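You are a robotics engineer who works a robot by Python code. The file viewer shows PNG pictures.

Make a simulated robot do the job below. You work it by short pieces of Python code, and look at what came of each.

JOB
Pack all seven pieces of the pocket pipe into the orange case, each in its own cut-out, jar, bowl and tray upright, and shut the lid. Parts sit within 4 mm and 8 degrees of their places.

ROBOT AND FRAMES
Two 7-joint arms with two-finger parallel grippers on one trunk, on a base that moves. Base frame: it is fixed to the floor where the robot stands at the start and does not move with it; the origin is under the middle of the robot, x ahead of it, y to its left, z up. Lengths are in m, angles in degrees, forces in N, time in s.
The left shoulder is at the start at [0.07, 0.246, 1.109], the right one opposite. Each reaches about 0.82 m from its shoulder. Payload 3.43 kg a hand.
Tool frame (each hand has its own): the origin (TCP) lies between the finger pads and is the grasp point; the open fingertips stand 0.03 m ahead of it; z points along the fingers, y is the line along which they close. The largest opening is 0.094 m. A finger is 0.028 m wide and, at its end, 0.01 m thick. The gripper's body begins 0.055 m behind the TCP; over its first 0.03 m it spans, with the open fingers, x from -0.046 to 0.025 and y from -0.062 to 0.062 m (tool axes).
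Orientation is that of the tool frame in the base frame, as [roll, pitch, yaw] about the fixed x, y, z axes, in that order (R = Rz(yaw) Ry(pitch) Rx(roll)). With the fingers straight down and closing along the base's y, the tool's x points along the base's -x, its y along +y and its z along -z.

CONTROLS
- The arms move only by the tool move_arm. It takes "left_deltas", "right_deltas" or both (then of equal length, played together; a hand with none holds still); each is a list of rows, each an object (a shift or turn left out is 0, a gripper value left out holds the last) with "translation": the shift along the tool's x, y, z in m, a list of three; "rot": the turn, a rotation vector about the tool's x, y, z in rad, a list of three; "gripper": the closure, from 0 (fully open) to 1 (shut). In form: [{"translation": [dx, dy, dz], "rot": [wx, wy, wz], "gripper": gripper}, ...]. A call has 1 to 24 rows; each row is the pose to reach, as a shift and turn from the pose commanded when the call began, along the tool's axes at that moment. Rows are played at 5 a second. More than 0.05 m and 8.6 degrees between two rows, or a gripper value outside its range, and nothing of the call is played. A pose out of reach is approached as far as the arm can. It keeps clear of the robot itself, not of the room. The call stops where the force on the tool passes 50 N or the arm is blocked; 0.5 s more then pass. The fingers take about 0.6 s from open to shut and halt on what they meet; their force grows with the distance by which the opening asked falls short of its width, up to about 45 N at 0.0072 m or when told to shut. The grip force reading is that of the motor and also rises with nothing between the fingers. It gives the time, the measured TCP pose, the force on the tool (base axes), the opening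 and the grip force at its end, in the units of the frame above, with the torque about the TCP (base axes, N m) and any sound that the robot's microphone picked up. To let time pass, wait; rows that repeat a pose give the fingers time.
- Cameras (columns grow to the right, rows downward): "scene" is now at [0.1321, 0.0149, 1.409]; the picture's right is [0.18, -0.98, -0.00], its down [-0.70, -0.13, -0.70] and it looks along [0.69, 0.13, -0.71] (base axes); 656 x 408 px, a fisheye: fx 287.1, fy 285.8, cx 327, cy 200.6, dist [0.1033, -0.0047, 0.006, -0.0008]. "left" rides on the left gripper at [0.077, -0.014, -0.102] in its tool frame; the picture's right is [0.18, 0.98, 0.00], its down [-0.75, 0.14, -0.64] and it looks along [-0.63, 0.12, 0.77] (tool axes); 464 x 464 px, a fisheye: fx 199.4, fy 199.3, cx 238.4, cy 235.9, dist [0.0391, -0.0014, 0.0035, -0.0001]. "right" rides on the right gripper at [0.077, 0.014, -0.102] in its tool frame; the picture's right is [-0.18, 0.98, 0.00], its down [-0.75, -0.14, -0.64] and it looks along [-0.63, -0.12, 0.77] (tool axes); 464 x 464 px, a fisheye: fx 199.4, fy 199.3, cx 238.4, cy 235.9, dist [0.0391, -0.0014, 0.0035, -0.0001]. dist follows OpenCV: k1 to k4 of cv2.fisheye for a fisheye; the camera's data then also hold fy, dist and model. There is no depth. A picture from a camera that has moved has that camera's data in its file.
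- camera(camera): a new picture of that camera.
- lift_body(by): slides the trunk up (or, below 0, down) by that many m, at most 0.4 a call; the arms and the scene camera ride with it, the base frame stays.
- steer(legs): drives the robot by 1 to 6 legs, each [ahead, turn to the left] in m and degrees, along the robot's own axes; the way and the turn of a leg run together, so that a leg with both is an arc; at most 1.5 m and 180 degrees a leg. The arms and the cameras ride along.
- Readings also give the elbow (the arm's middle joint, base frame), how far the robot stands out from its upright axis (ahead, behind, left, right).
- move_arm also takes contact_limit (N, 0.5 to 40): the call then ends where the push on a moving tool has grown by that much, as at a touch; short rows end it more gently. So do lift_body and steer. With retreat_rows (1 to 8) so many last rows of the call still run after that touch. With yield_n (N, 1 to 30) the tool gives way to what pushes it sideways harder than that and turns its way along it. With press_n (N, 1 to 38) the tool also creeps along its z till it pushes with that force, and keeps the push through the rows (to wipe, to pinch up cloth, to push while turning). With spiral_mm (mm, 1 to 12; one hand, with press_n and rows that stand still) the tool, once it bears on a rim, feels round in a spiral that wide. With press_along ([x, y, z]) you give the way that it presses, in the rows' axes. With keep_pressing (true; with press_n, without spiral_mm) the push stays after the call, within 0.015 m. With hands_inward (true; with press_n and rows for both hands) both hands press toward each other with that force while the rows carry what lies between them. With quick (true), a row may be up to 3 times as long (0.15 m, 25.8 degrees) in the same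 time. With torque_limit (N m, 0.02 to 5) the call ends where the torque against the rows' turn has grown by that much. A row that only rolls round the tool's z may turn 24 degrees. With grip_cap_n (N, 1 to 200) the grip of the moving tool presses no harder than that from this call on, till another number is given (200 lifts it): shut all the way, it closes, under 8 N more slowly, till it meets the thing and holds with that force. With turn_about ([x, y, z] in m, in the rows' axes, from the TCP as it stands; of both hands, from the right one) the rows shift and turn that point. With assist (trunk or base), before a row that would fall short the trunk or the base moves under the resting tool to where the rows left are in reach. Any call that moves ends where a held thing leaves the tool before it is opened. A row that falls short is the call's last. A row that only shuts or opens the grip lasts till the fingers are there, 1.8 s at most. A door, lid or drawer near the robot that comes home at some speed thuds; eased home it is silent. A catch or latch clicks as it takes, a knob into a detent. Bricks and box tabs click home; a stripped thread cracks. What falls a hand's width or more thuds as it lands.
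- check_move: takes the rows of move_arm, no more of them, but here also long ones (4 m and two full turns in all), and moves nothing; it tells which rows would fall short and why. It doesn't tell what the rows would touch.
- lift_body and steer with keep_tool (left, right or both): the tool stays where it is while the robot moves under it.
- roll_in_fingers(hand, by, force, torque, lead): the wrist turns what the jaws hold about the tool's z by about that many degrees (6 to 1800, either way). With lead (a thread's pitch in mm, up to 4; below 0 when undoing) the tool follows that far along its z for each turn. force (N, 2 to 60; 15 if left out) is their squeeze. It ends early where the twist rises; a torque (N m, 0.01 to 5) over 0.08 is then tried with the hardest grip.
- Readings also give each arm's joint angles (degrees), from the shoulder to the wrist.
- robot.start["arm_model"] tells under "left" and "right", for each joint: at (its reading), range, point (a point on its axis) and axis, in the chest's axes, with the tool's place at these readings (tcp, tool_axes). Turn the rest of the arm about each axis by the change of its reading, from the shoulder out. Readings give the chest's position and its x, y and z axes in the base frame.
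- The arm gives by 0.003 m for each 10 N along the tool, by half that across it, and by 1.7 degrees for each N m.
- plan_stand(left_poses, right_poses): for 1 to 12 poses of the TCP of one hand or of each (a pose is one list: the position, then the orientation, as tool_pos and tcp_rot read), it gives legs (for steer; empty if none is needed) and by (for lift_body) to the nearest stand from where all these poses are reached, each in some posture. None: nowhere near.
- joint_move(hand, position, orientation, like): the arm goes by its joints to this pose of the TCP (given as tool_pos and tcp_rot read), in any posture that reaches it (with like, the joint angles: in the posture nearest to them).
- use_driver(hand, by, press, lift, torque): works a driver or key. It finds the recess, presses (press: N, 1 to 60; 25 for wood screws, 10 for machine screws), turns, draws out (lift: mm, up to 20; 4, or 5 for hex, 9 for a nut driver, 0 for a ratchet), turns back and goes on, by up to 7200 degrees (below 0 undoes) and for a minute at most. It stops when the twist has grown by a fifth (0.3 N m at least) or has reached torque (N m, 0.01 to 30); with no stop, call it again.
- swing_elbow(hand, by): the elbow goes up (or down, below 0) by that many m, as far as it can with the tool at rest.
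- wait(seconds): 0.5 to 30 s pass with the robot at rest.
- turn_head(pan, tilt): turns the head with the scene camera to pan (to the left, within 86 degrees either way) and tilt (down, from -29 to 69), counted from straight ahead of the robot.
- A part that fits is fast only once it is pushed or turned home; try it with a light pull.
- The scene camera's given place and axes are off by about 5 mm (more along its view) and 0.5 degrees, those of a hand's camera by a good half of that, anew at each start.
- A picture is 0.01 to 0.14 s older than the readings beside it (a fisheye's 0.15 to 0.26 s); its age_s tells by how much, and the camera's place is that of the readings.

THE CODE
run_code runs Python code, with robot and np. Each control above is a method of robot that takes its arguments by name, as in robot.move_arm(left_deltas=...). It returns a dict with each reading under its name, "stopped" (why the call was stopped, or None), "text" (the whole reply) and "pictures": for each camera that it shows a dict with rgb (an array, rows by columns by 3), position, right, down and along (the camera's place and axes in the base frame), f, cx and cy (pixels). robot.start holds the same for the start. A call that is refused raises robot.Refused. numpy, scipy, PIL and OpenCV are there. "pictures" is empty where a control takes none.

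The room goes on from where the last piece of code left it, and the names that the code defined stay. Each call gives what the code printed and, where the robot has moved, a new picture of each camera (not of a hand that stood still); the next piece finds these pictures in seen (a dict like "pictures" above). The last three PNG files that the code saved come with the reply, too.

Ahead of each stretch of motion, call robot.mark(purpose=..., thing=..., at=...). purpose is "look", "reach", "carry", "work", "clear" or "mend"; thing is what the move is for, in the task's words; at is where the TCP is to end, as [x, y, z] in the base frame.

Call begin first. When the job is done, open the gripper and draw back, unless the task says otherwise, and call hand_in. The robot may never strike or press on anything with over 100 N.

Request:
begin()

```text
The code runs in /workdir/runs/start0.
time: 0.0
left_tool_pos: [0.2783, 0.2263, 1.1009]
left_tcp_rot: [179.9, 0.0, -179.9]
left_force: [-0.9, -0.8, -0.2]
left_torque: [0.04, 0.0, -0.01]
left_width: 0.0942
left_grasp_force: 0.1
left_joint angles: [158.2, 72.4, 62.4, 139.1, -4.5, -125.7, 110.2]
left_elbow: [0.128, 0.5128, 1.2082]
right_tool_pos: [0.4691, -0.4998, 1.0754]
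right_tcp_rot: [-179.9, 0.0, -180.0]
right_force: [-0.2, 0.5, 0.8]
right_torque: [0.01, -0.01, -0.01]
right_width: 0.0941
right_grasp_force: 0.2
right_joint angles: [133.5, 75.7, 63.5, 85.8, 48.2, 135.7, 138.2]
right_elbow: [0.1484, -0.5174, 1.1654]
trunk travel left (down, up): [-0.689, 0.151]
robot x, y, heading: [-0.0002, -0.0044, -0.0]
stands out: [0.529, 0.272, 0.583, 0.588]
chest position: [-0.0011, 0.0001, 1.1084]
chest axes: [[1.0, 0.0, -0.0001], [0.0, 1.0, 0.0001], [0.0001, -0.0001, 1.0]]
head pan, tilt: [10.4, 45.6]
at 0 s; pictures: scene, right, left
```

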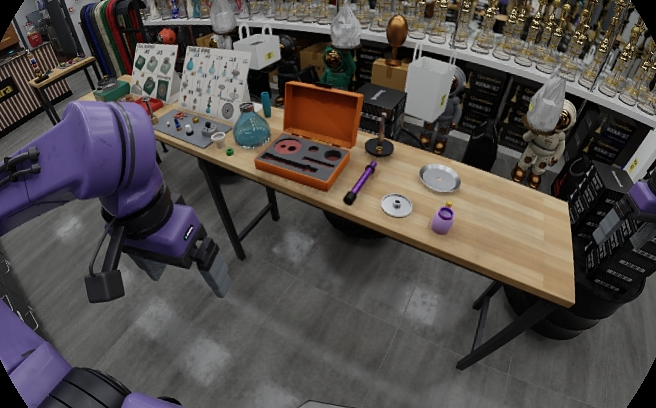

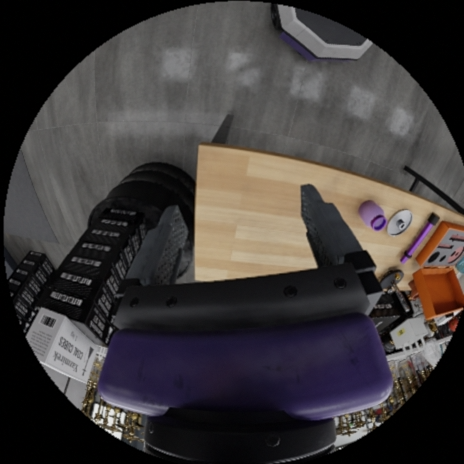

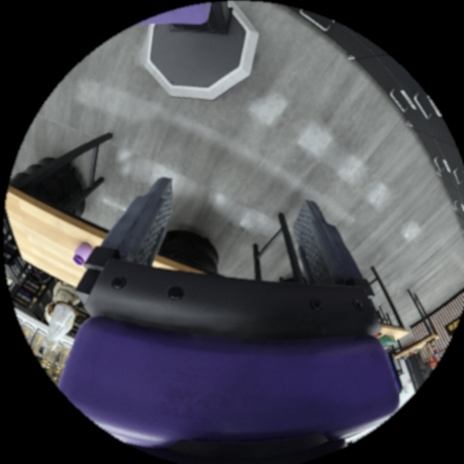

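```python
import cv2, os
from PIL import Image
print(robot.start.keys())
print(robot.start['arm_model'])
P=robot.start['pictures']
for k,v in P.items():
    print(k,{a:(b if a!='rgb' else b.shape) for a,b in v.items()})
def crop(pic,box,scale,name):
    im=Image.fromarray(pic['rgb']).crop(box)
    im=im.resize((im.width*scale,im.height*scale),Image.BICUBIC)
    im.save(name)
crop(P['scene'],(200,70,480,250),5,'a.png')
crop(P['right'],(340,170,464,340),6,'b.png')
print(os.getcwd())
```

```text
dict_keys(['stopped', 'text', 'time', 'left_tool_pos', 'left_tcp_rot', 'left_force', 'left_torque', 'left_width', 'left_grasp_force', 'left_joint angles', 'left_elbow', 'right_tool_pos', 'right_tcp_rot', 'right_force', 'right_torque', 'right_width', 'right_grasp_force', 'right_joint angles', 'right_elbow', 'trunk travel left (down, up)', 'robot x, y, heading', 'stands out', 'chest position', 'chest axes', 'head pan, tilt', 'pictures', 'arm_model'])
{'left': {'at': [158.23, 72.38, 62.41, 139.09, -4.46, -125.74, 110.21], 'range': [[-66.0, 170.0], [-23.0, 147.0], [-147.0, 147.0], [2.0, 144.0], [-164.0, 164.0], [-164.0, 164.0], [-172.0, 172.0]], 'point': [[0.0699, 0.1771, 0.0001], [0.0699, 0.2464, 0.0001], [0.0796, 0.3291, 0.0245], [0.1244, 0.5144, 0.0996], [0.1863, 0.431, 0.139], [0.2777, 0.2272, 0.182], [0.2777, 0.2271, 0.127]], 'axis': [[0.0, -1.0, 0.0001], [-0.9287, 0.0, 0.3709], [-0.1123, -0.9531, -0.2811], [0.6594, 0.1402, -0.7386], [-0.4019, 0.896, -0.1888], [-0.8131, 0.2988, 0.4996], [-0.0004, 0.0009, 1.0]], 'slides': [False, False, False, False, False, False, False], 'tcp': [0.2778, 0.227, -0.008], 'tool_axes': [[-1.0, -0.001, -0.0004], [-0.001, 1.0, -0.0009], [0.0004, -0.0009, -1.0]]}, 'right': {'at': [133.55, 75.68, 63.54, 85.84, 48.17, 135.68, 138.21], 'range': [[-66.0, 170.0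], [-23.0, 147.0], [-147.0, 147.0], [2.0, 144.0], [-164.0, 164.0], [-164.0, 164.0], [-172.0, 172.0]], 'point': [[0.0699, -0.177, 0.0001], [0.0699, -0.2462, 0.0001], [0.0855, -0.3304, 0.0149], [0.1496, -0.5202, 0.0576], [0.2541, -0.5332, 0.0927], [0.4693, -0.4989, 0.1579], [0.4693, -0.4989, 0.1029]], 'axis': [[0.0, -1.0, 0.0001], [0.689, -0.0001, -0.7248], [0.1793, -0.9689, 0.1705], [-0.3039, 0.1103, 0.9463], [0.9462, 0.1506, 0.2864], [0.5772, 0.6455, -0.5001], [0.0001, 0.0001, -1.0]], 'slides': [False, False, False, False, False, False, False], 'tcp': [0.4693, -0.4989, -0.0321], 'tool_axes': [[-1.0, 0.0003, -0.0001], [0.0003, 1.0, 0.0001], [0.0001, 0.0001, -1.0]]}}
scene {'position': array([0.1321, 0.0149, 1.409 ]), 'right': array([ 1.801e-01, -9.837e-01, -1.000e-04]), 'down': array([-0.703 , -0.1286, -0.6994]), 'along': array([ 0.688 ,  0.126 , -0.7147]), 'f': 287.1, 'cx': 327.0, 'cy': 200.6, 'fy': 285.8, 'dist': array([ 0.1033, -0.0047,  0.006 , -0.0008]), 'model': 'fisheye', 'age_s': 0.193, 'rgb': (408, 656, 3)}
right {'position': array([ 0.3921, -0.4848,  1.1778]), 'right': array([1.844e-01, 9.829e-01, 4.000e-04]), 'down': array([ 0.754 , -0.1417,  0.6414]), 'along': array([ 0.6305, -0.1179, -0.7672]), 'f': 199.4, 'cx': 238.4, 'cy': 235.9, 'fy': 199.3, 'dist': array([ 0.0391, -0.0014,  0.0035, -0.0001]), 'model': 'fisheye', 'age_s': 0.202, 'rgb': (464, 464, 3)}
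left {'position': array([0.2021, 0.2123, 1.2024]), 'right': array([-0.1856,  0.9826, -0.0015]), 'down': array([0.7526, 0.1431, 0.6426]), 'along': array([ 0.6318,  0.1181, -0.7662]), 'f': 199.4, 'cx': 238.4, 'cy': 235.9, 'fy': 199.3, 'dist': array([ 0.0391, -0.0014,  0.0035, -0.0001]), 'model': 'fisheye', 'age_s': 0.221, 'rgb': (464, 464, 3)}
/workdir/runs/start0
at 0 s; pictures: a.png, b.png
```

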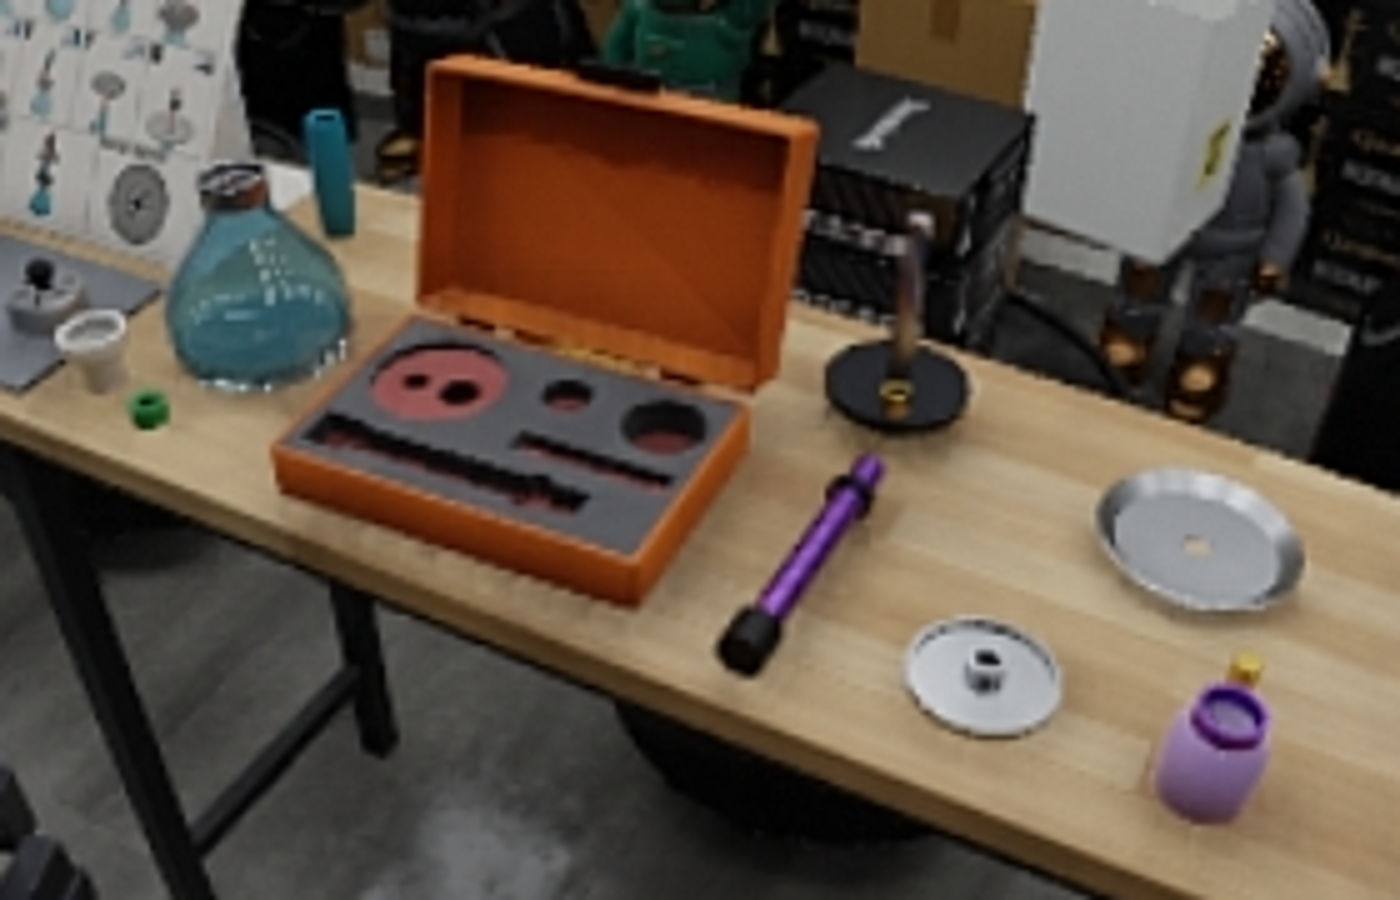

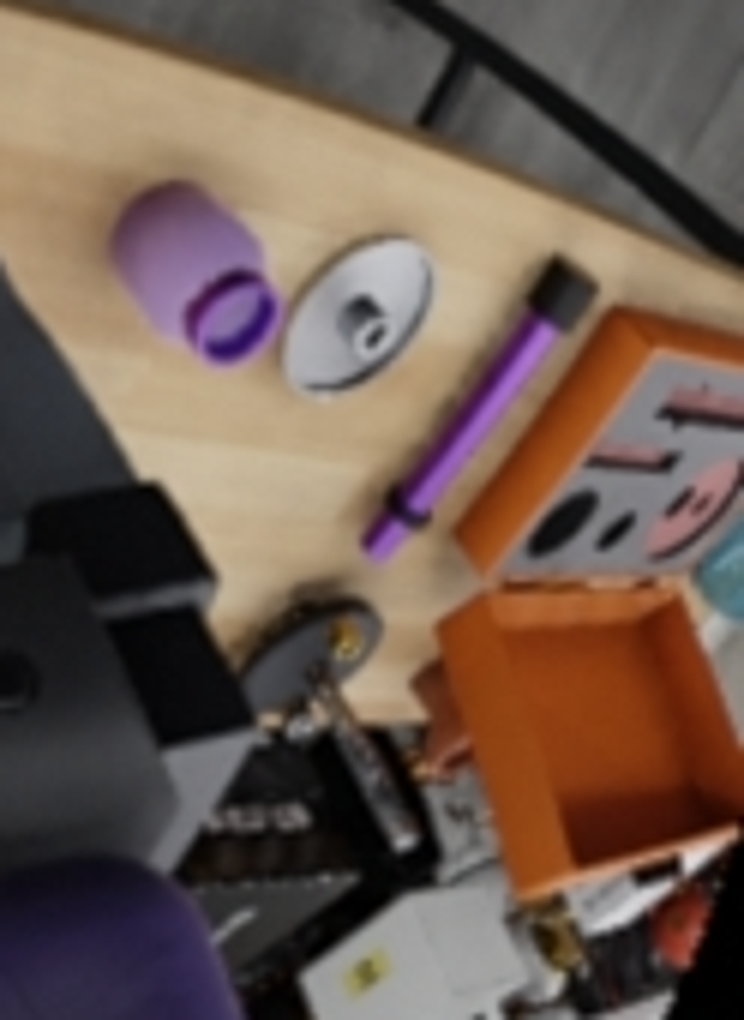

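```python
crop(P['scene'],(90,30,290,170),7,'a.png')
def ray(pic,uv):
    uv=np.array(uv,float).reshape(-1,1,2)
    K=np.array([[pic['f'],0,pic['cx']],[0,pic['fy'],pic['cy']],[0,0,1]])
    x=(uv[:,0,0]-pic['cx'])/pic['f']; y=(uv[:,0,1]-pic['cy'])/pic['fy']
    td=np.hypot(x,y); k=pic['dist']; t=td.copy()
    for i in range(30):
        t=t-(t*(1+k[0]*t**2+k[1]*t**4+k[2]*t**6+k[3]*t**8)-td)/(1+3*k[0]*t**2+5*k[1]*t**4+7*k[2]*t**6+9*k[3]*t**8)
    s=np.sin(t)/np.maximum(td,1e-9)
    d=np.stack([x*s,y*s,np.cos(t)],1)
    R=np.stack([pic['right'],pic['down'],pic['along']],0)
    return d@R
def proj(pic,X):
    X=np.array(X,float).reshape(-1,3)-pic['position']
    R=np.stack([pic['right'],pic['down'],pic['along']],0)
    c=X@R.T
    r=np.hypot(c[:,0],c[:,1]); t=np.arctan2(r,c[:,2]); k=pic['dist']
    td=t*(1+k[0]*t**2+k[1]*t**4+k[2]*t**6+k[3]*t**8)
    s=td/np.maximum(r,1e-12)
    return np.stack([pic['cx']+pic['f']*c[:,0]*s,pic['cy']+pic['fy']*c[:,1]*s],1)
def onz(pic,uv,z):
    d=ray(pic,uv); p=np.array(pic['position'])
    return p+d*((z-p[2])/d[:,2])[:,None]
def tri(obs):
    A=np.zeros((3,3));b=np.zeros(3);L=[]
    for pic,uv in obs:
        d=ray(pic,uv)[0];d/=np.linalg.norm(d);M=np.eye(3)-np.outer(d,d);A+=M;b+=M@pic['position'];L.append((M,pic['position']))
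    X=np.linalg.solve(A,b)
    return X,[round(float(np.linalg.norm(M@(X-p))),4) for M,p in L]
def un(box,s,pts):
    pts=np.array(pts,float)
    return (pts+0.5)/s-0.5+np.array(box[:2])
np.set_printoptions(precision=4,suppress=True)
bs=(200,70);br=(340,170)
for n,a,b in [('jar top',(1231,713),(233,318)),('tray hub',(988,657),(372,336)),('stem tip',(872,461),(375,552)),('case corner bottom',(636,604),(615,310)),('case corner top',(638,563),(652,345)),('gold',(896,390),(348,640))]:
    print(n,tri([(P['scene'],un(bs,5,a)),(P['right'],un(br,6,b))]))
print('table corner',tri([(P['scene'],(574,303)),(P['right'],(199,145))]))
```

```text
jar top (array([ 0.6753, -0.2093,  0.8588]), [0.0006, 0.0006])
tray hub (array([ 0.7365, -0.0827,  0.8172]), [0.0004, 0.0004])
stem tip (array([ 0.9105, -0.0033,  0.8159]), [0.0013, 0.0013])
case corner bottom (array([0.7609, 0.1305, 0.8027]), [0.0014, 0.0014])
case corner top (array([0.7598, 0.1292, 0.8365]), [0.0005, 0.0005])
gold (array([ 0.9629, -0.0142,  0.8387]), [0.0023, 0.0023])
table corner (array([ 0.468 , -0.5753,  0.7993]), [0.0011, 0.0011])
at 0 s; pictures: a.png
```

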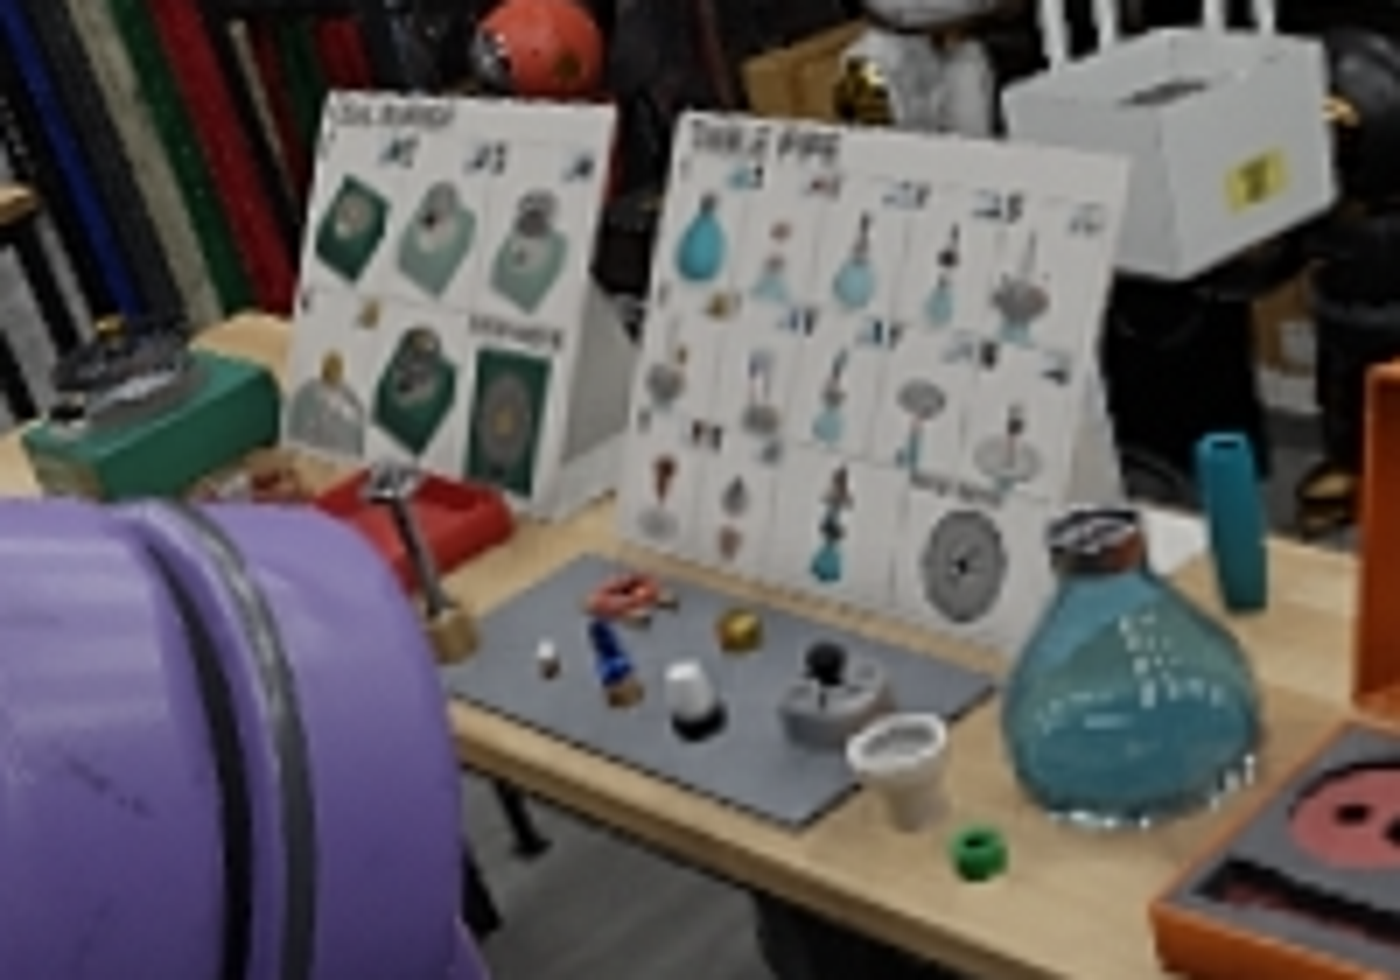

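```python
def ortho(pic,c,size,z,res,name=None,yaw=0,grid=0.05):
    # picture up = heading 'yaw', size=(width,height) in m
    w=int(size[0]/res);h=int(size[1]/res)
    u,v=np.meshgrid(np.arange(w),np.arange(h))
    a=-(v-h/2)*res;b=-(u-w/2)*res
    cy,sy=np.cos(np.radians(yaw)),np.sin(np.radians(yaw))
    X=np.stack([c[0]+a*cy-b*sy,c[1]+a*sy+b*cy,np.full(a.shape,z)],-1)
    uv=proj(pic,X.reshape(-1,3)).reshape(h,w,2).astype(np.float32)
    im=cv2.remap(pic['rgb'],uv[...,0],uv[...,1],cv2.INTER_CUBIC)
    im=np.ascontiguousarray(np.clip(im,0,255).astype(np.uint8))
    if grid:
        def px(x,y):
            dx,dy=x-c[0],y-c[1];a=dx*cy+dy*sy;b=-dx*sy+dy*cy
            return (int(round(w/2-b/res)),int(round(h/2-a/res)))
        R=max(size)
        for x in np.arange(np.floor((c[0]-R)/grid),np.ceil((c[0]+R)/grid))*grid:
            for y in np.arange(np.floor((c[1]-R)/grid),np.ceil((c[1]+R)/grid))*grid:
                p=px(x,y)
                if 0<=p[0]<w and 0<=p[1]<h:
                    cv2.drawMarker(im,p,(0,255,0),cv2.MARKER_CROSS,6,1)
                    cv2.putText(im,'%.2f,%.2f'%(x,y),(p[0]+2,p[1]-3),0,0.3,(0,60,255),1)
    if name: Image.fromarray(im).save(name)
    return im
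ortho(P['scene'],(0.9,0.2),(1.7,1.1),0.80,0.0012,'a.png',grid=0.1);
print(onz(P['scene'],[(574,303),(571,204),(300,196),(200,153),(400,236)],0.8))
```

```text
[[ 0.4665 -0.5751  0.8   ]
 [ 0.8568 -0.7281  0.8   ]
 [ 0.7229  0.206   0.8   ]
 [ 0.8807  0.6402  0.8   ]
 [ 0.622  -0.0951  0.8   ]]
at 0 s; pictures: a.png
```

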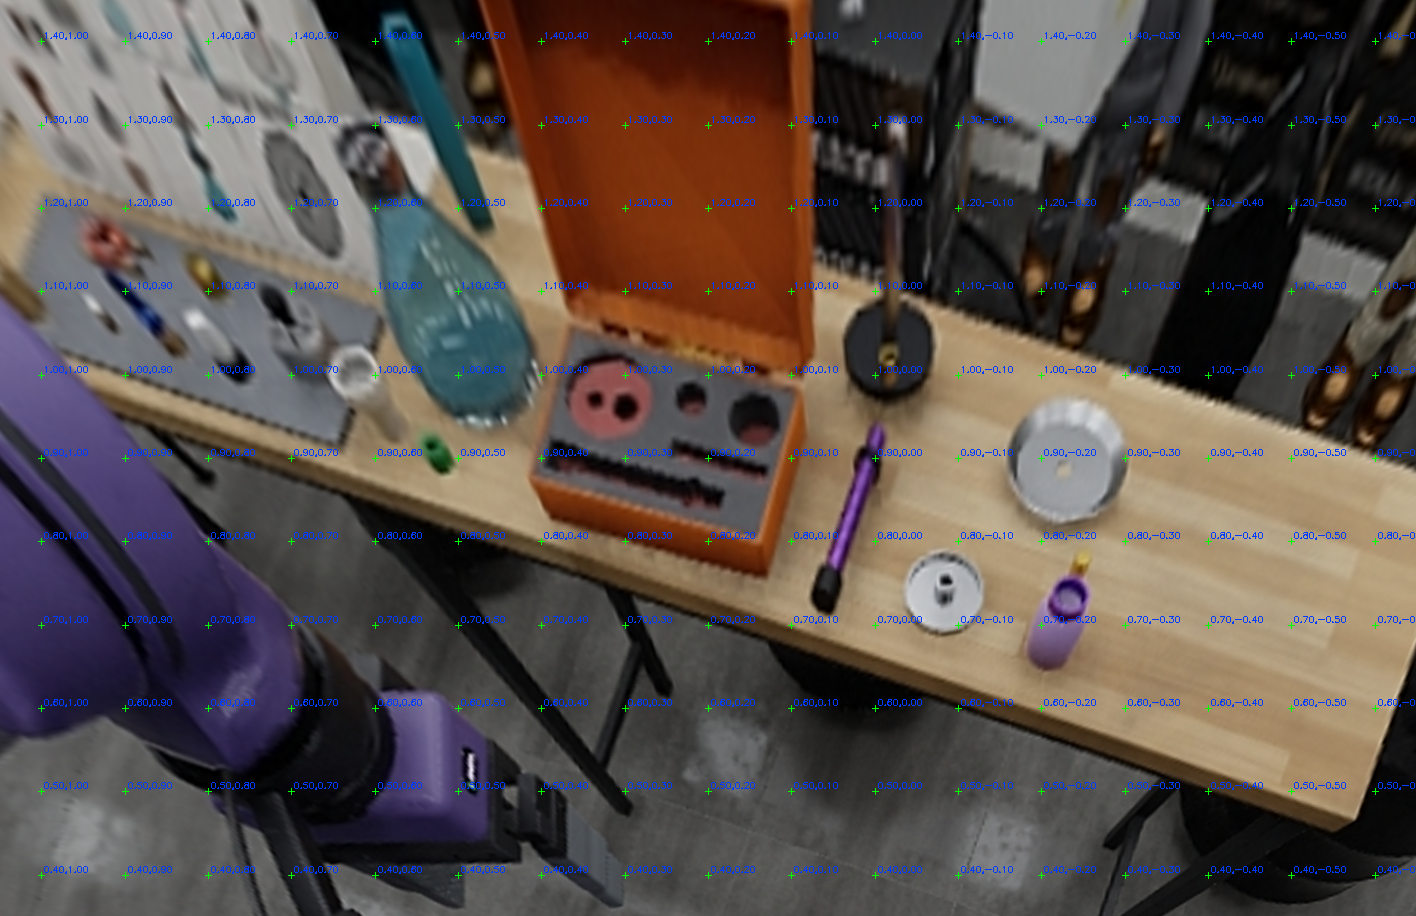

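```python
print('lid top right',tri([(P['scene'],un(bs,5,(812,128))),(P['right'],un(br,6,(522,897)))]))
print('rod top',tri([(P['scene'],un(bs,5,(917,218))),(P['right'],un(br,6,(408,845)))]))
print('base front',onz(P['left'],[(170,95),(212,98),(250,73),(145,62)],0.25))
print('legs',onz(P['scene'],[(240,258),(275,220),(461,368)],0.0))
TH=-18.8
U=np.array([np.cos(np.radians(TH)),np.sin(np.radians(TH))]);V=np.array([-U[1],U[0]])
goal=0.31*U+0.50*V;print(goal)
d=goal-np.array([0,-0.0044]);ch=np.linalg.norm(d);ca=np.degrees(np.arctan2(d[1],d[0]))
h0=2*ca-TH;turn=TH-h0;L=ch*abs(np.radians(turn)/2)/np.sin(abs(np.radians(turn)/2));print(h0,turn,L)
p=np.zeros(2);h=h0
for i in range(20):
    hm=np.radians(h+turn/40);p=p+L/20*np.array([np.cos(hm),np.sin(hm)]);h+=turn/20
    R=np.array([[np.cos(np.radians(h)),-np.sin(np.radians(h))],[np.sin(np.radians(h)),np.cos(np.radians(h))]])
    r=p+R@[0.469,-0.5];l=p+R@[0.278,0.226]
    print(round(h),np.array([p@U,p@V]),np.array([r@U,r@V]),np.array([l@U,l@V]))
ortho(P['left'],(0.3,0.4),(2.6,2.0),0.0,0.0025,'a.png',grid=0.25);
ortho(P['scene'],(0.8,0.4),(3.0,2.0),0.0,0.0025,'b.png',grid=0.25);
```

```text
lid top right (array([1.023 , 0.0608, 1.0039]), [0.0018, 0.0018])
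rod top (array([ 1.0042, -0.0142,  0.9551]), [0.0015, 0.0015])
base front [[ 0.2425 -0.0902  0.25  ]
 [ 0.2381  0.1006  0.25  ]
 [ 0.0995  0.2411  0.25  ]
 [ 0.0919 -0.2238  0.25  ]]
legs [[ 0.9288  0.6818  0.    ]
 [ 1.2536  0.5635  0.    ]
 [ 0.5006 -0.5667  0.    ]]
[0.4546 0.3734]
98.26129642854802 -117.06129642854802 0.7079743026541806
92 [-0.0145  0.0323] [0.282  0.6504] [-0.3257  0.2097]
87 [-0.0256  0.0659] [0.3324 0.6506] [-0.3171  0.2741]
81 [-0.0332  0.1005] [0.3825 0.6456] [-0.302   0.3374]
75 [-0.0373  0.1357] [0.4319 0.6355] [-0.2805  0.3987]
69 [-0.0377  0.171 ] [0.48   0.6205] [-0.2528  0.4575]
63 [-0.0345  0.2063] [0.5263 0.6006] [-0.2193  0.5132]
57 [-0.0278  0.2411] [0.5703 0.5761] [-0.1803  0.5652]
51 [-0.0175  0.2749] [0.6116 0.5472] [-0.1362  0.613 ]
46 [-0.0039  0.3076] [0.6497 0.5143] [-0.0875  0.656 ]
40 [0.013  0.3387] [0.6843 0.4777] [-0.0346  0.6938]
34 [0.033  0.3679] [0.715  0.4377] [0.0219 0.726 ]
28 [0.0559 0.3949] [0.7414 0.3948] [0.0813 0.7523]
22 [0.0814 0.4195] [0.7634 0.3495] [0.1431 0.7724]
16 [0.1093 0.4413] [0.7805 0.3021] [0.2067 0.7861]
10 [0.1392 0.4601] [0.7928 0.2532] [0.2713 0.7932]
5 [0.171  0.4758] [0.8    0.2034] [0.3363 0.7937]
-1 [0.2041 0.4882] [0.8021 0.153 ] [0.401  0.7876]
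-7 [0.2384 0.4972] [0.7991 0.1027] [0.4647 0.7749]
-13 [0.2734 0.5026] [0.7909 0.053 ] [0.5269 0.7557]
-19 [0.3087 0.5044] [0.7777 0.0044] [0.5867 0.7304]
at 0 s; pictures: a.png, b.png
```

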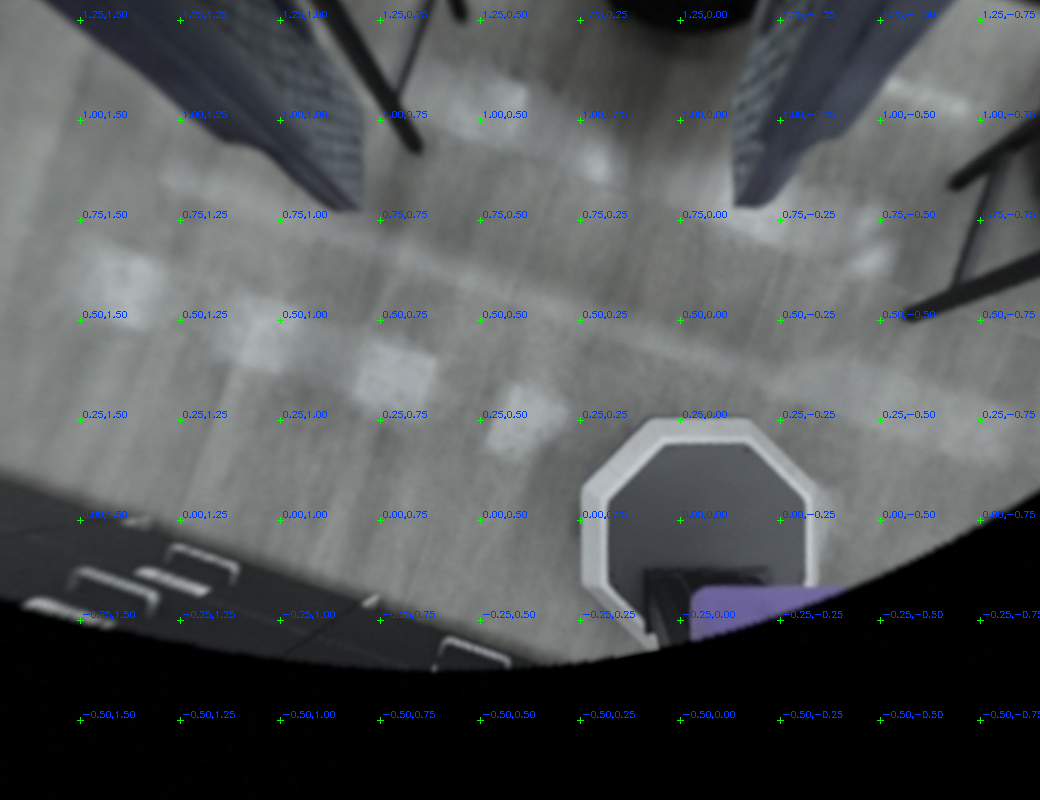

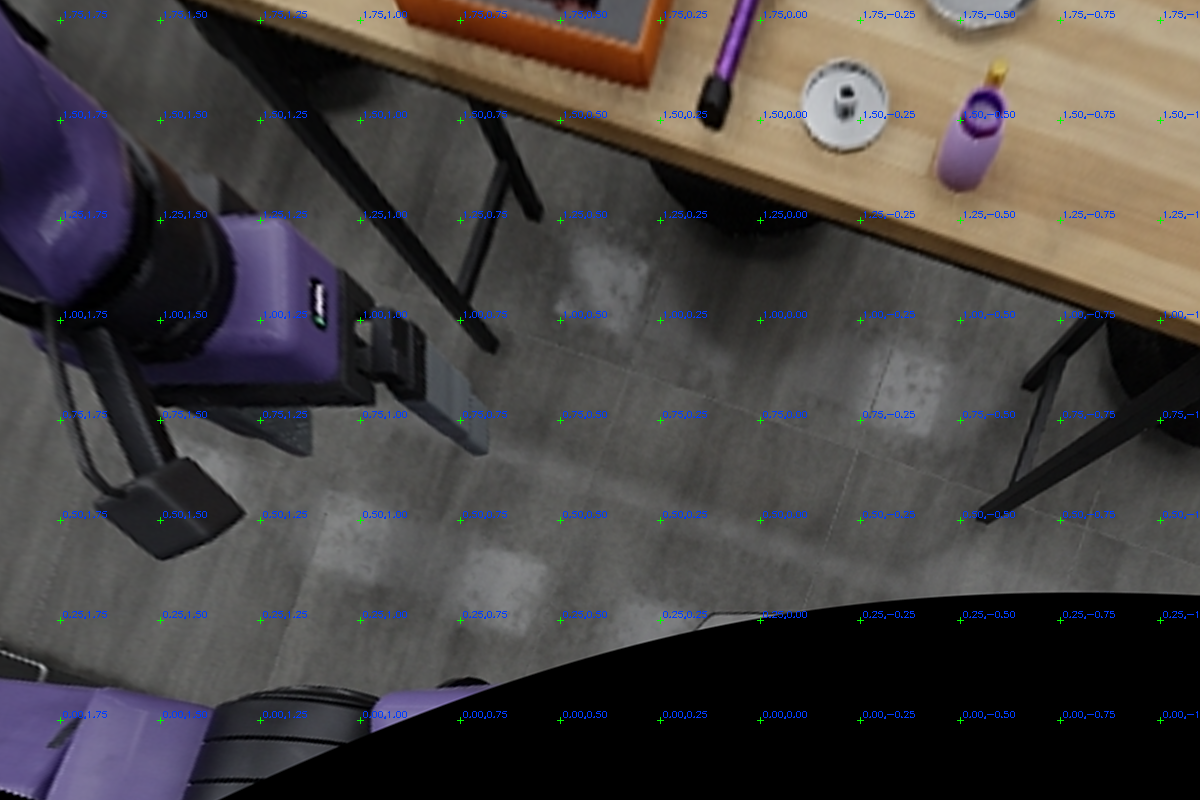

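```python
from scipy.optimize import least_squares
def simlegs(legs):
    p=np.array([0,-0.0044]);h=0;out=[]
    for L,t in legs:
        for i in range(20):
            hm=np.radians(h+t/40);p=p+L/20*np.array([np.cos(hm),np.sin(hm)]);h+=t/20
            R=np.array([[np.cos(np.radians(h)),-np.sin(np.radians(h))],[np.sin(np.radians(h)),np.cos(np.radians(h))]])
            r=p+R@[0.469,-0.5];l=p+R@[0.128,0.513]
            out.append([h,p@U,p@V,r@U,r@V,l@U,l@V])
    return p,np.array(out)
for t1,t2 in [(45,0),(50,0),(55,-20),(60,-30),(60,-20),(70,-40),(70,-50),(75,-60),(80,-60)]:
    s=least_squares(lambda x:simlegs([(x[0],t1),(x[1],t2)])[0]-goal,[0.2,0.4]).x
    legs=[(s[0],t1),(s[1],t2),(0,TH-t1-t2)]
    o=simlegs(legs)[1]
    m=o[:,4]>0.3
    print(np.round(legs,3).tolist(),'elbow u',o[:,5].min().round(3),'hand u',o[m,3].max().round(3),'hand v max',o[:,4].max().round(3))
crop(P['left'],(280,0,464,400),3,'a.png')
```

```text
[[0.146, 45.0], [0.458, 0.0], [0.0, -63.8]] elbow u -0.296 hand u 0.995 hand v max 0.7
[[0.257, 50.0], [0.356, 0.0], [0.0, -68.8]] elbow u -0.251 hand u 0.995 hand v max 0.756
[[0.188, 55.0], [0.419, -20.0], [0.0, -53.8]] elbow u -0.331 hand u 0.995 hand v max 0.583
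[[0.22, 60.0], [0.39, -30.0], [0.0, -48.8]] elbow u -0.339 hand u 0.996 hand v max 0.538
[[0.323, 60.0], [0.294, -20.0], [0.0, -58.8]] elbow u -0.274 hand u 0.996 hand v max 0.642
[[0.434, 70.0], [0.192, -40.0], [0.0, -48.8]] elbow u -0.268 hand u 0.996 hand v max 0.783
[[0.333, 70.0], [0.29, -50.0], [0.0, -38.8]] elbow u -0.324 hand u 0.989 hand v max 0.707
[[0.447, 75.0], [0.185, -60.0], [0.0, -33.8]] elbow u -0.288 hand u 0.978 hand v max 0.843
[[0.659, 80.0], [-0.017, -60.0], [0.0, -38.8]] elbow u -0.211 hand u 0.997 hand v max 1.055
at 0 s; pictures: a.png
```

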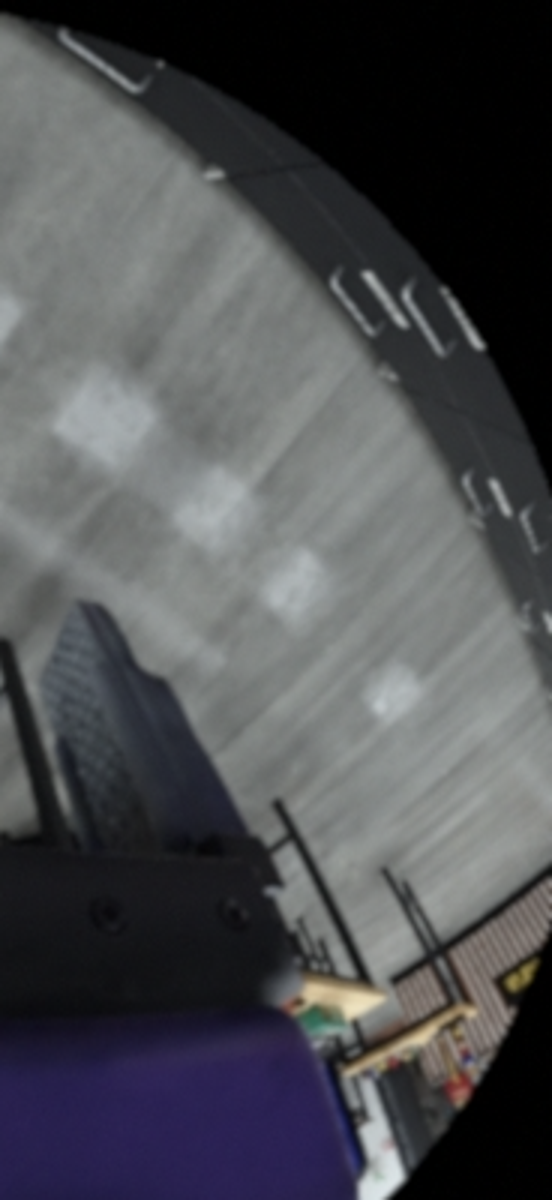

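```python
from scipy.spatial.transform import Rotation as Rot, Slerp
S={'last':robot.start}
ALL={'start':P}
def upd(r):
    if 'left_tool_pos' in r or 'right_tool_pos' in r: S['last']={**S['last'],**r}
    return r
def pose(h):
    r=S['last'];return np.array(r[h+'_tool_pos'],float),Rot.from_euler('xyz',r[h+'_tcp_rot'],degrees=True)
def plan(p0,R0,wps,step=0.04,astep=7.5,blend=0.03,g0=None):
    # wps: list of (pos,Rot or None,grip or None); gives smooth absolute rows
    ps=[np.array(p0,float)];Rs=[R0];gs=[g0]
    for w in wps:
        ps.append(np.array(w[0],float));Rs.append(w[1] if len(w)>1 and w[1] is not None else Rs[-1]);gs.append(w[2] if len(w)>2 and w[2] is not None else gs[-1])
    st=[(w[3] if len(w)>3 else step) for w in wps]
    T=np.cumsum([0]+[max(np.linalg.norm(ps[i+1]-ps[i])/st[i],np.degrees((Rs[i].inv()*Rs[i+1]).magnitude())/astep,1e-3) for i in range(len(wps))])
    sl=Slerp(T,Rot.concatenate(Rs));ps=np.array(ps)
    tot=T[-1];n=max(int(np.ceil(tot+1.0)),1)
    w=np.ones(n)
    if n>=3:w[0]=w[-1]=0.5
    ts=np.cumsum(w)/w.sum()*tot
    P_=lambda t:np.array([np.interp(t,T,ps[:,k]) for k in range(3)])
    out=[]
    for t in ts:
        t=min(t,tot);b=min(blend/step,t,tot-t)
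        p=np.mean([P_(x) for x in np.linspace(t-b,t+b,9)],0)
        i=min(max(np.searchsorted(T,t)-1,0),len(wps)-1);f=(t-T[i])/(T[i+1]-T[i])
        g=gs[i+1] if gs[i] is None else gs[i]+(gs[i+1]-gs[i])*f
        out.append((p,sl(t),g))
    return out
def rows(p0,R0,ab):
    o=[]
    for p,R,g in ab:
        d={'translation':R0.inv().apply(p-p0).tolist(),'rot':(R0.inv()*R).as_rotvec().tolist()}
        if g is not None:d['gripper']=float(np.clip(g,0,1))
        o.append(d)
    return o
G={'left':0.0,'right':0.0}
def show(h,r):
    print(h,'pos',r[h+'_tool_pos'],'rot',r[h+'_tcp_rot'],'F',r[h+'_force'],'T',r[h+'_torque'],'w',r[h+'_width'],'gf',r[h+'_grasp_force'],'stop',r['stopped'])
def go(h,wps,step=0.04,astep=7.5,blend=0.03,**kw):
    p0,R0=pose(h);ab=plan(p0,R0,wps,step,astep,blend,G[h])
    while ab:
        n=len(ab) if len(ab)<=24 else int(np.ceil(len(ab)/np.ceil(len(ab)/24)))
        part,ab=ab[:n],ab[n:]
        r=upd(robot.move_arm(**{h+'_deltas':rows(p0,R0,part)},**kw));p0,R0=part[-1][:2];G[h]=part[-1][2]
        if r['stopped']:break
    show(h,r);return r
robot.mark(purpose='clear',thing='right hand drawn in for the drive to the case',at=[0.33,-0.36,1.09])
r=go('right',[((0.33,-0.36,1.09),)])
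print(r['text'],r['pictures'].keys())
robot.mark(purpose='reach',thing='orange case',at=[0.651,-0.074,1.09])
r=upd(robot.steer(legs=[[0.146,45],[0.458,0]]));print(r['text'])
ALL['mid']={c:robot.camera(camera=c)['pictures'][c] for c in ('scene','left','right')}
```

```text
right pos [0.3295, -0.3586, 1.0908] rot [-179.8, 0.1, 179.9] F [0.1, 1.2, -0.5] T [0.02, 0.02, 0.01] w 0.0941 gf 0.0 stop None
time: 1.8
left_tool_pos: [0.2785, 0.2262, 1.1008]
left_tcp_rot: [179.9, 0.0, -179.9]
left_force: [0.1, 0.1, 0.3]
left_torque: [0.02, -0.03, -0.01]
left_width: 0.0942
left_grasp_force: 0.0
left_joint angles: [158.2, 72.3, 62.4, 139.1, -4.5, -125.7, 110.2]
left_elbow: [0.1234, 0.5125, 1.2095]
right_tool_pos: [0.3295, -0.3586, 1.0908]
right_tcp_rot: [-179.8, 0.1, 179.9]
right_force: [0.1, 1.2, -0.5]
right_torque: [0.02, 0.02, 0.01]
right_width: 0.0941
right_grasp_force: 0.0
right_joint angles: [146.1, 90.7, 67.7, 127.6, 42.7, 158.1, 153.3]
right_elbow: [0.0946, -0.5321, 1.1263]
right joints allow a turn about the tool's z of: [20.0, -320.0]
trunk travel left (down, up): [-0.689, 0.151]
robot x, y, heading: [-0.0002, -0.0044, -0.0]
stands out: [0.385, 0.272, 0.583, 0.603]
chest position: [-0.001, 0.0, 1.1084]
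chest axes: [[1.0, 0.0, -0.0002], [0.0, 1.0, 0.0002], [0.0002, -0.0002, 1.0]]
head pan, tilt: [10.4, 45.6] dict_keys([])
time: 7.0
left_tool_pos: [0.4864, 0.7349, 1.0995]
left_tcp_rot: [-180.0, 0.0, -134.6]
left_force: [-0.2, 1.0, 0.6]
left_torque: [0.0, 0.01, -0.02]
left_width: 0.0942
left_grasp_force: 0.0
left_joint angles: [158.3, 72.4, 62.3, 139.1, -4.5, -125.7, 110.2]
left_elbow: [0.1726, 0.8284, 1.2078]
right_tool_pos: [0.9394, 0.3618, 1.0902]
right_tcp_rot: [180.0, 0.1, -134.7]
right_force: [0.2, -0.3, -0.8]
right_torque: [-0.03, 0.04, -0.01]
right_width: 0.0941
right_grasp_force: 0.1
right_joint angles: [146.1, 90.7, 67.6, 127.4, 42.7, 158.2, 153.1]
right_elbow: [0.8997, 0.0695, 1.1212]
trunk travel left (down, up): [-0.689, 0.151]
robot x, y, heading: [0.4522, 0.383, 45.7]
stands out: [0.387, 0.272, 0.583, 0.603]
chest position: [0.4523, 0.3788, 1.1094]
chest axes: [[0.7029, 0.7113, -0.0009], [-0.7113, 0.7029, 0.0], [0.0006, 0.0006, 1.0]]
head pan, tilt: [10.4, 45.6]
at 7 s; pictures: scene, right, left
```

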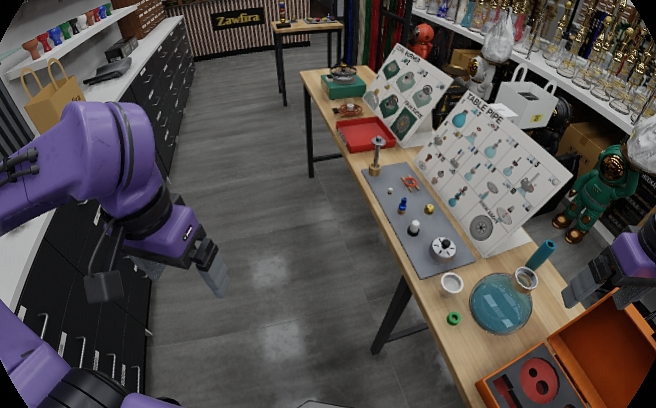

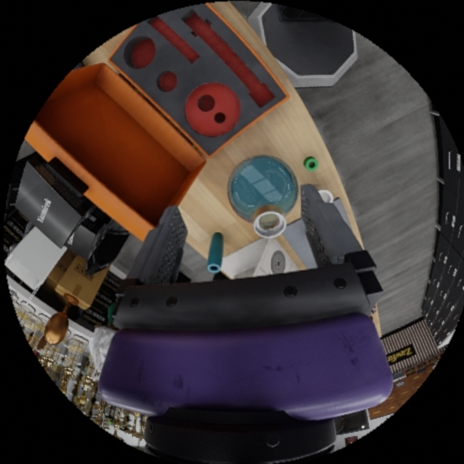

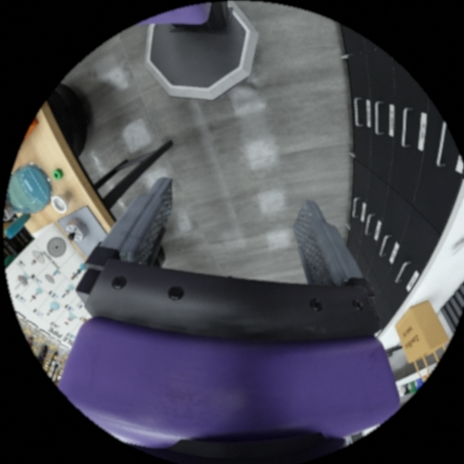

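```python
def snap(c,n=4):
    ps=[robot.camera(camera=c)['pictures'][c] for i in range(n)]
    p=dict(ps[-1]);p['rgb']=np.round(np.mean([q['rgb'].astype(float) for q in ps],0)).astype(np.uint8)
    p['cam']=c;p['sd']=float(np.std([q['rgb'].astype(float) for q in ps],0).mean())
    if c!='scene':p['tool']=pose(c)
    return p
def snapall(name,cs=('scene','left','right'),n=4):
    ALL[name]={c:snap(c,n) for c in cs};return ALL[name]
M=snapall('mid');print([M[c]['sd'] for c in M])
crop(M['right'],(90,0,340,290),5,'a.png')
crop(M['scene'],(410,220,620,408),6,'b.png')
robot.mark(purpose='reach',thing='orange case',at=[0.651,-0.074,1.09])
r=upd(robot.steer(legs=[[0,-64.2]]));print(r['text'])
A=snapall('A')
```

```text
[0.5985166620145044, 3.175223071184523, 1.0151929646052915]
time: 10.4
left_tool_pos: [0.7876, 0.5057, 1.1006]
left_tcp_rot: [-180.0, 0.0, 161.6]
left_force: [0.3, -0.2, -0.4]
left_torque: [-0.01, -0.01, 0.03]
left_width: 0.0942
left_grasp_force: 0.1
left_joint angles: [158.2, 72.3, 62.3, 139.1, -4.6, -125.6, 110.1]
left_elbow: [0.7342, 0.8241, 1.2094]
right_tool_pos: [0.6505, -0.0679, 1.0922]
right_tcp_rot: [-180.0, 0.0, 161.5]
right_force: [-0.1, 0.2, -0.6]
right_torque: [0.0, 0.02, -0.04]
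right_width: 0.0941
right_grasp_force: 0.0
right_joint angles: [146.1, 90.7, 67.6, 127.4, 42.6, 158.4, 153.0]
right_elbow: [0.3688, -0.1611, 1.1223]
trunk travel left (down, up): [-0.689, 0.151]
robot x, y, heading: [0.4563, 0.3792, -18.6]
stands out: [0.385, 0.272, 0.583, 0.603]
chest position: [0.4516, 0.3769, 1.109]
chest axes: [[0.9484, -0.317, 0.0003], [0.317, 0.9484, -0.0001], [-0.0002, 0.0002, 1.0]]
head pan, tilt: [10.4, 45.6]
at 10 s; pictures: scene, right, left, a.png, b.png
```

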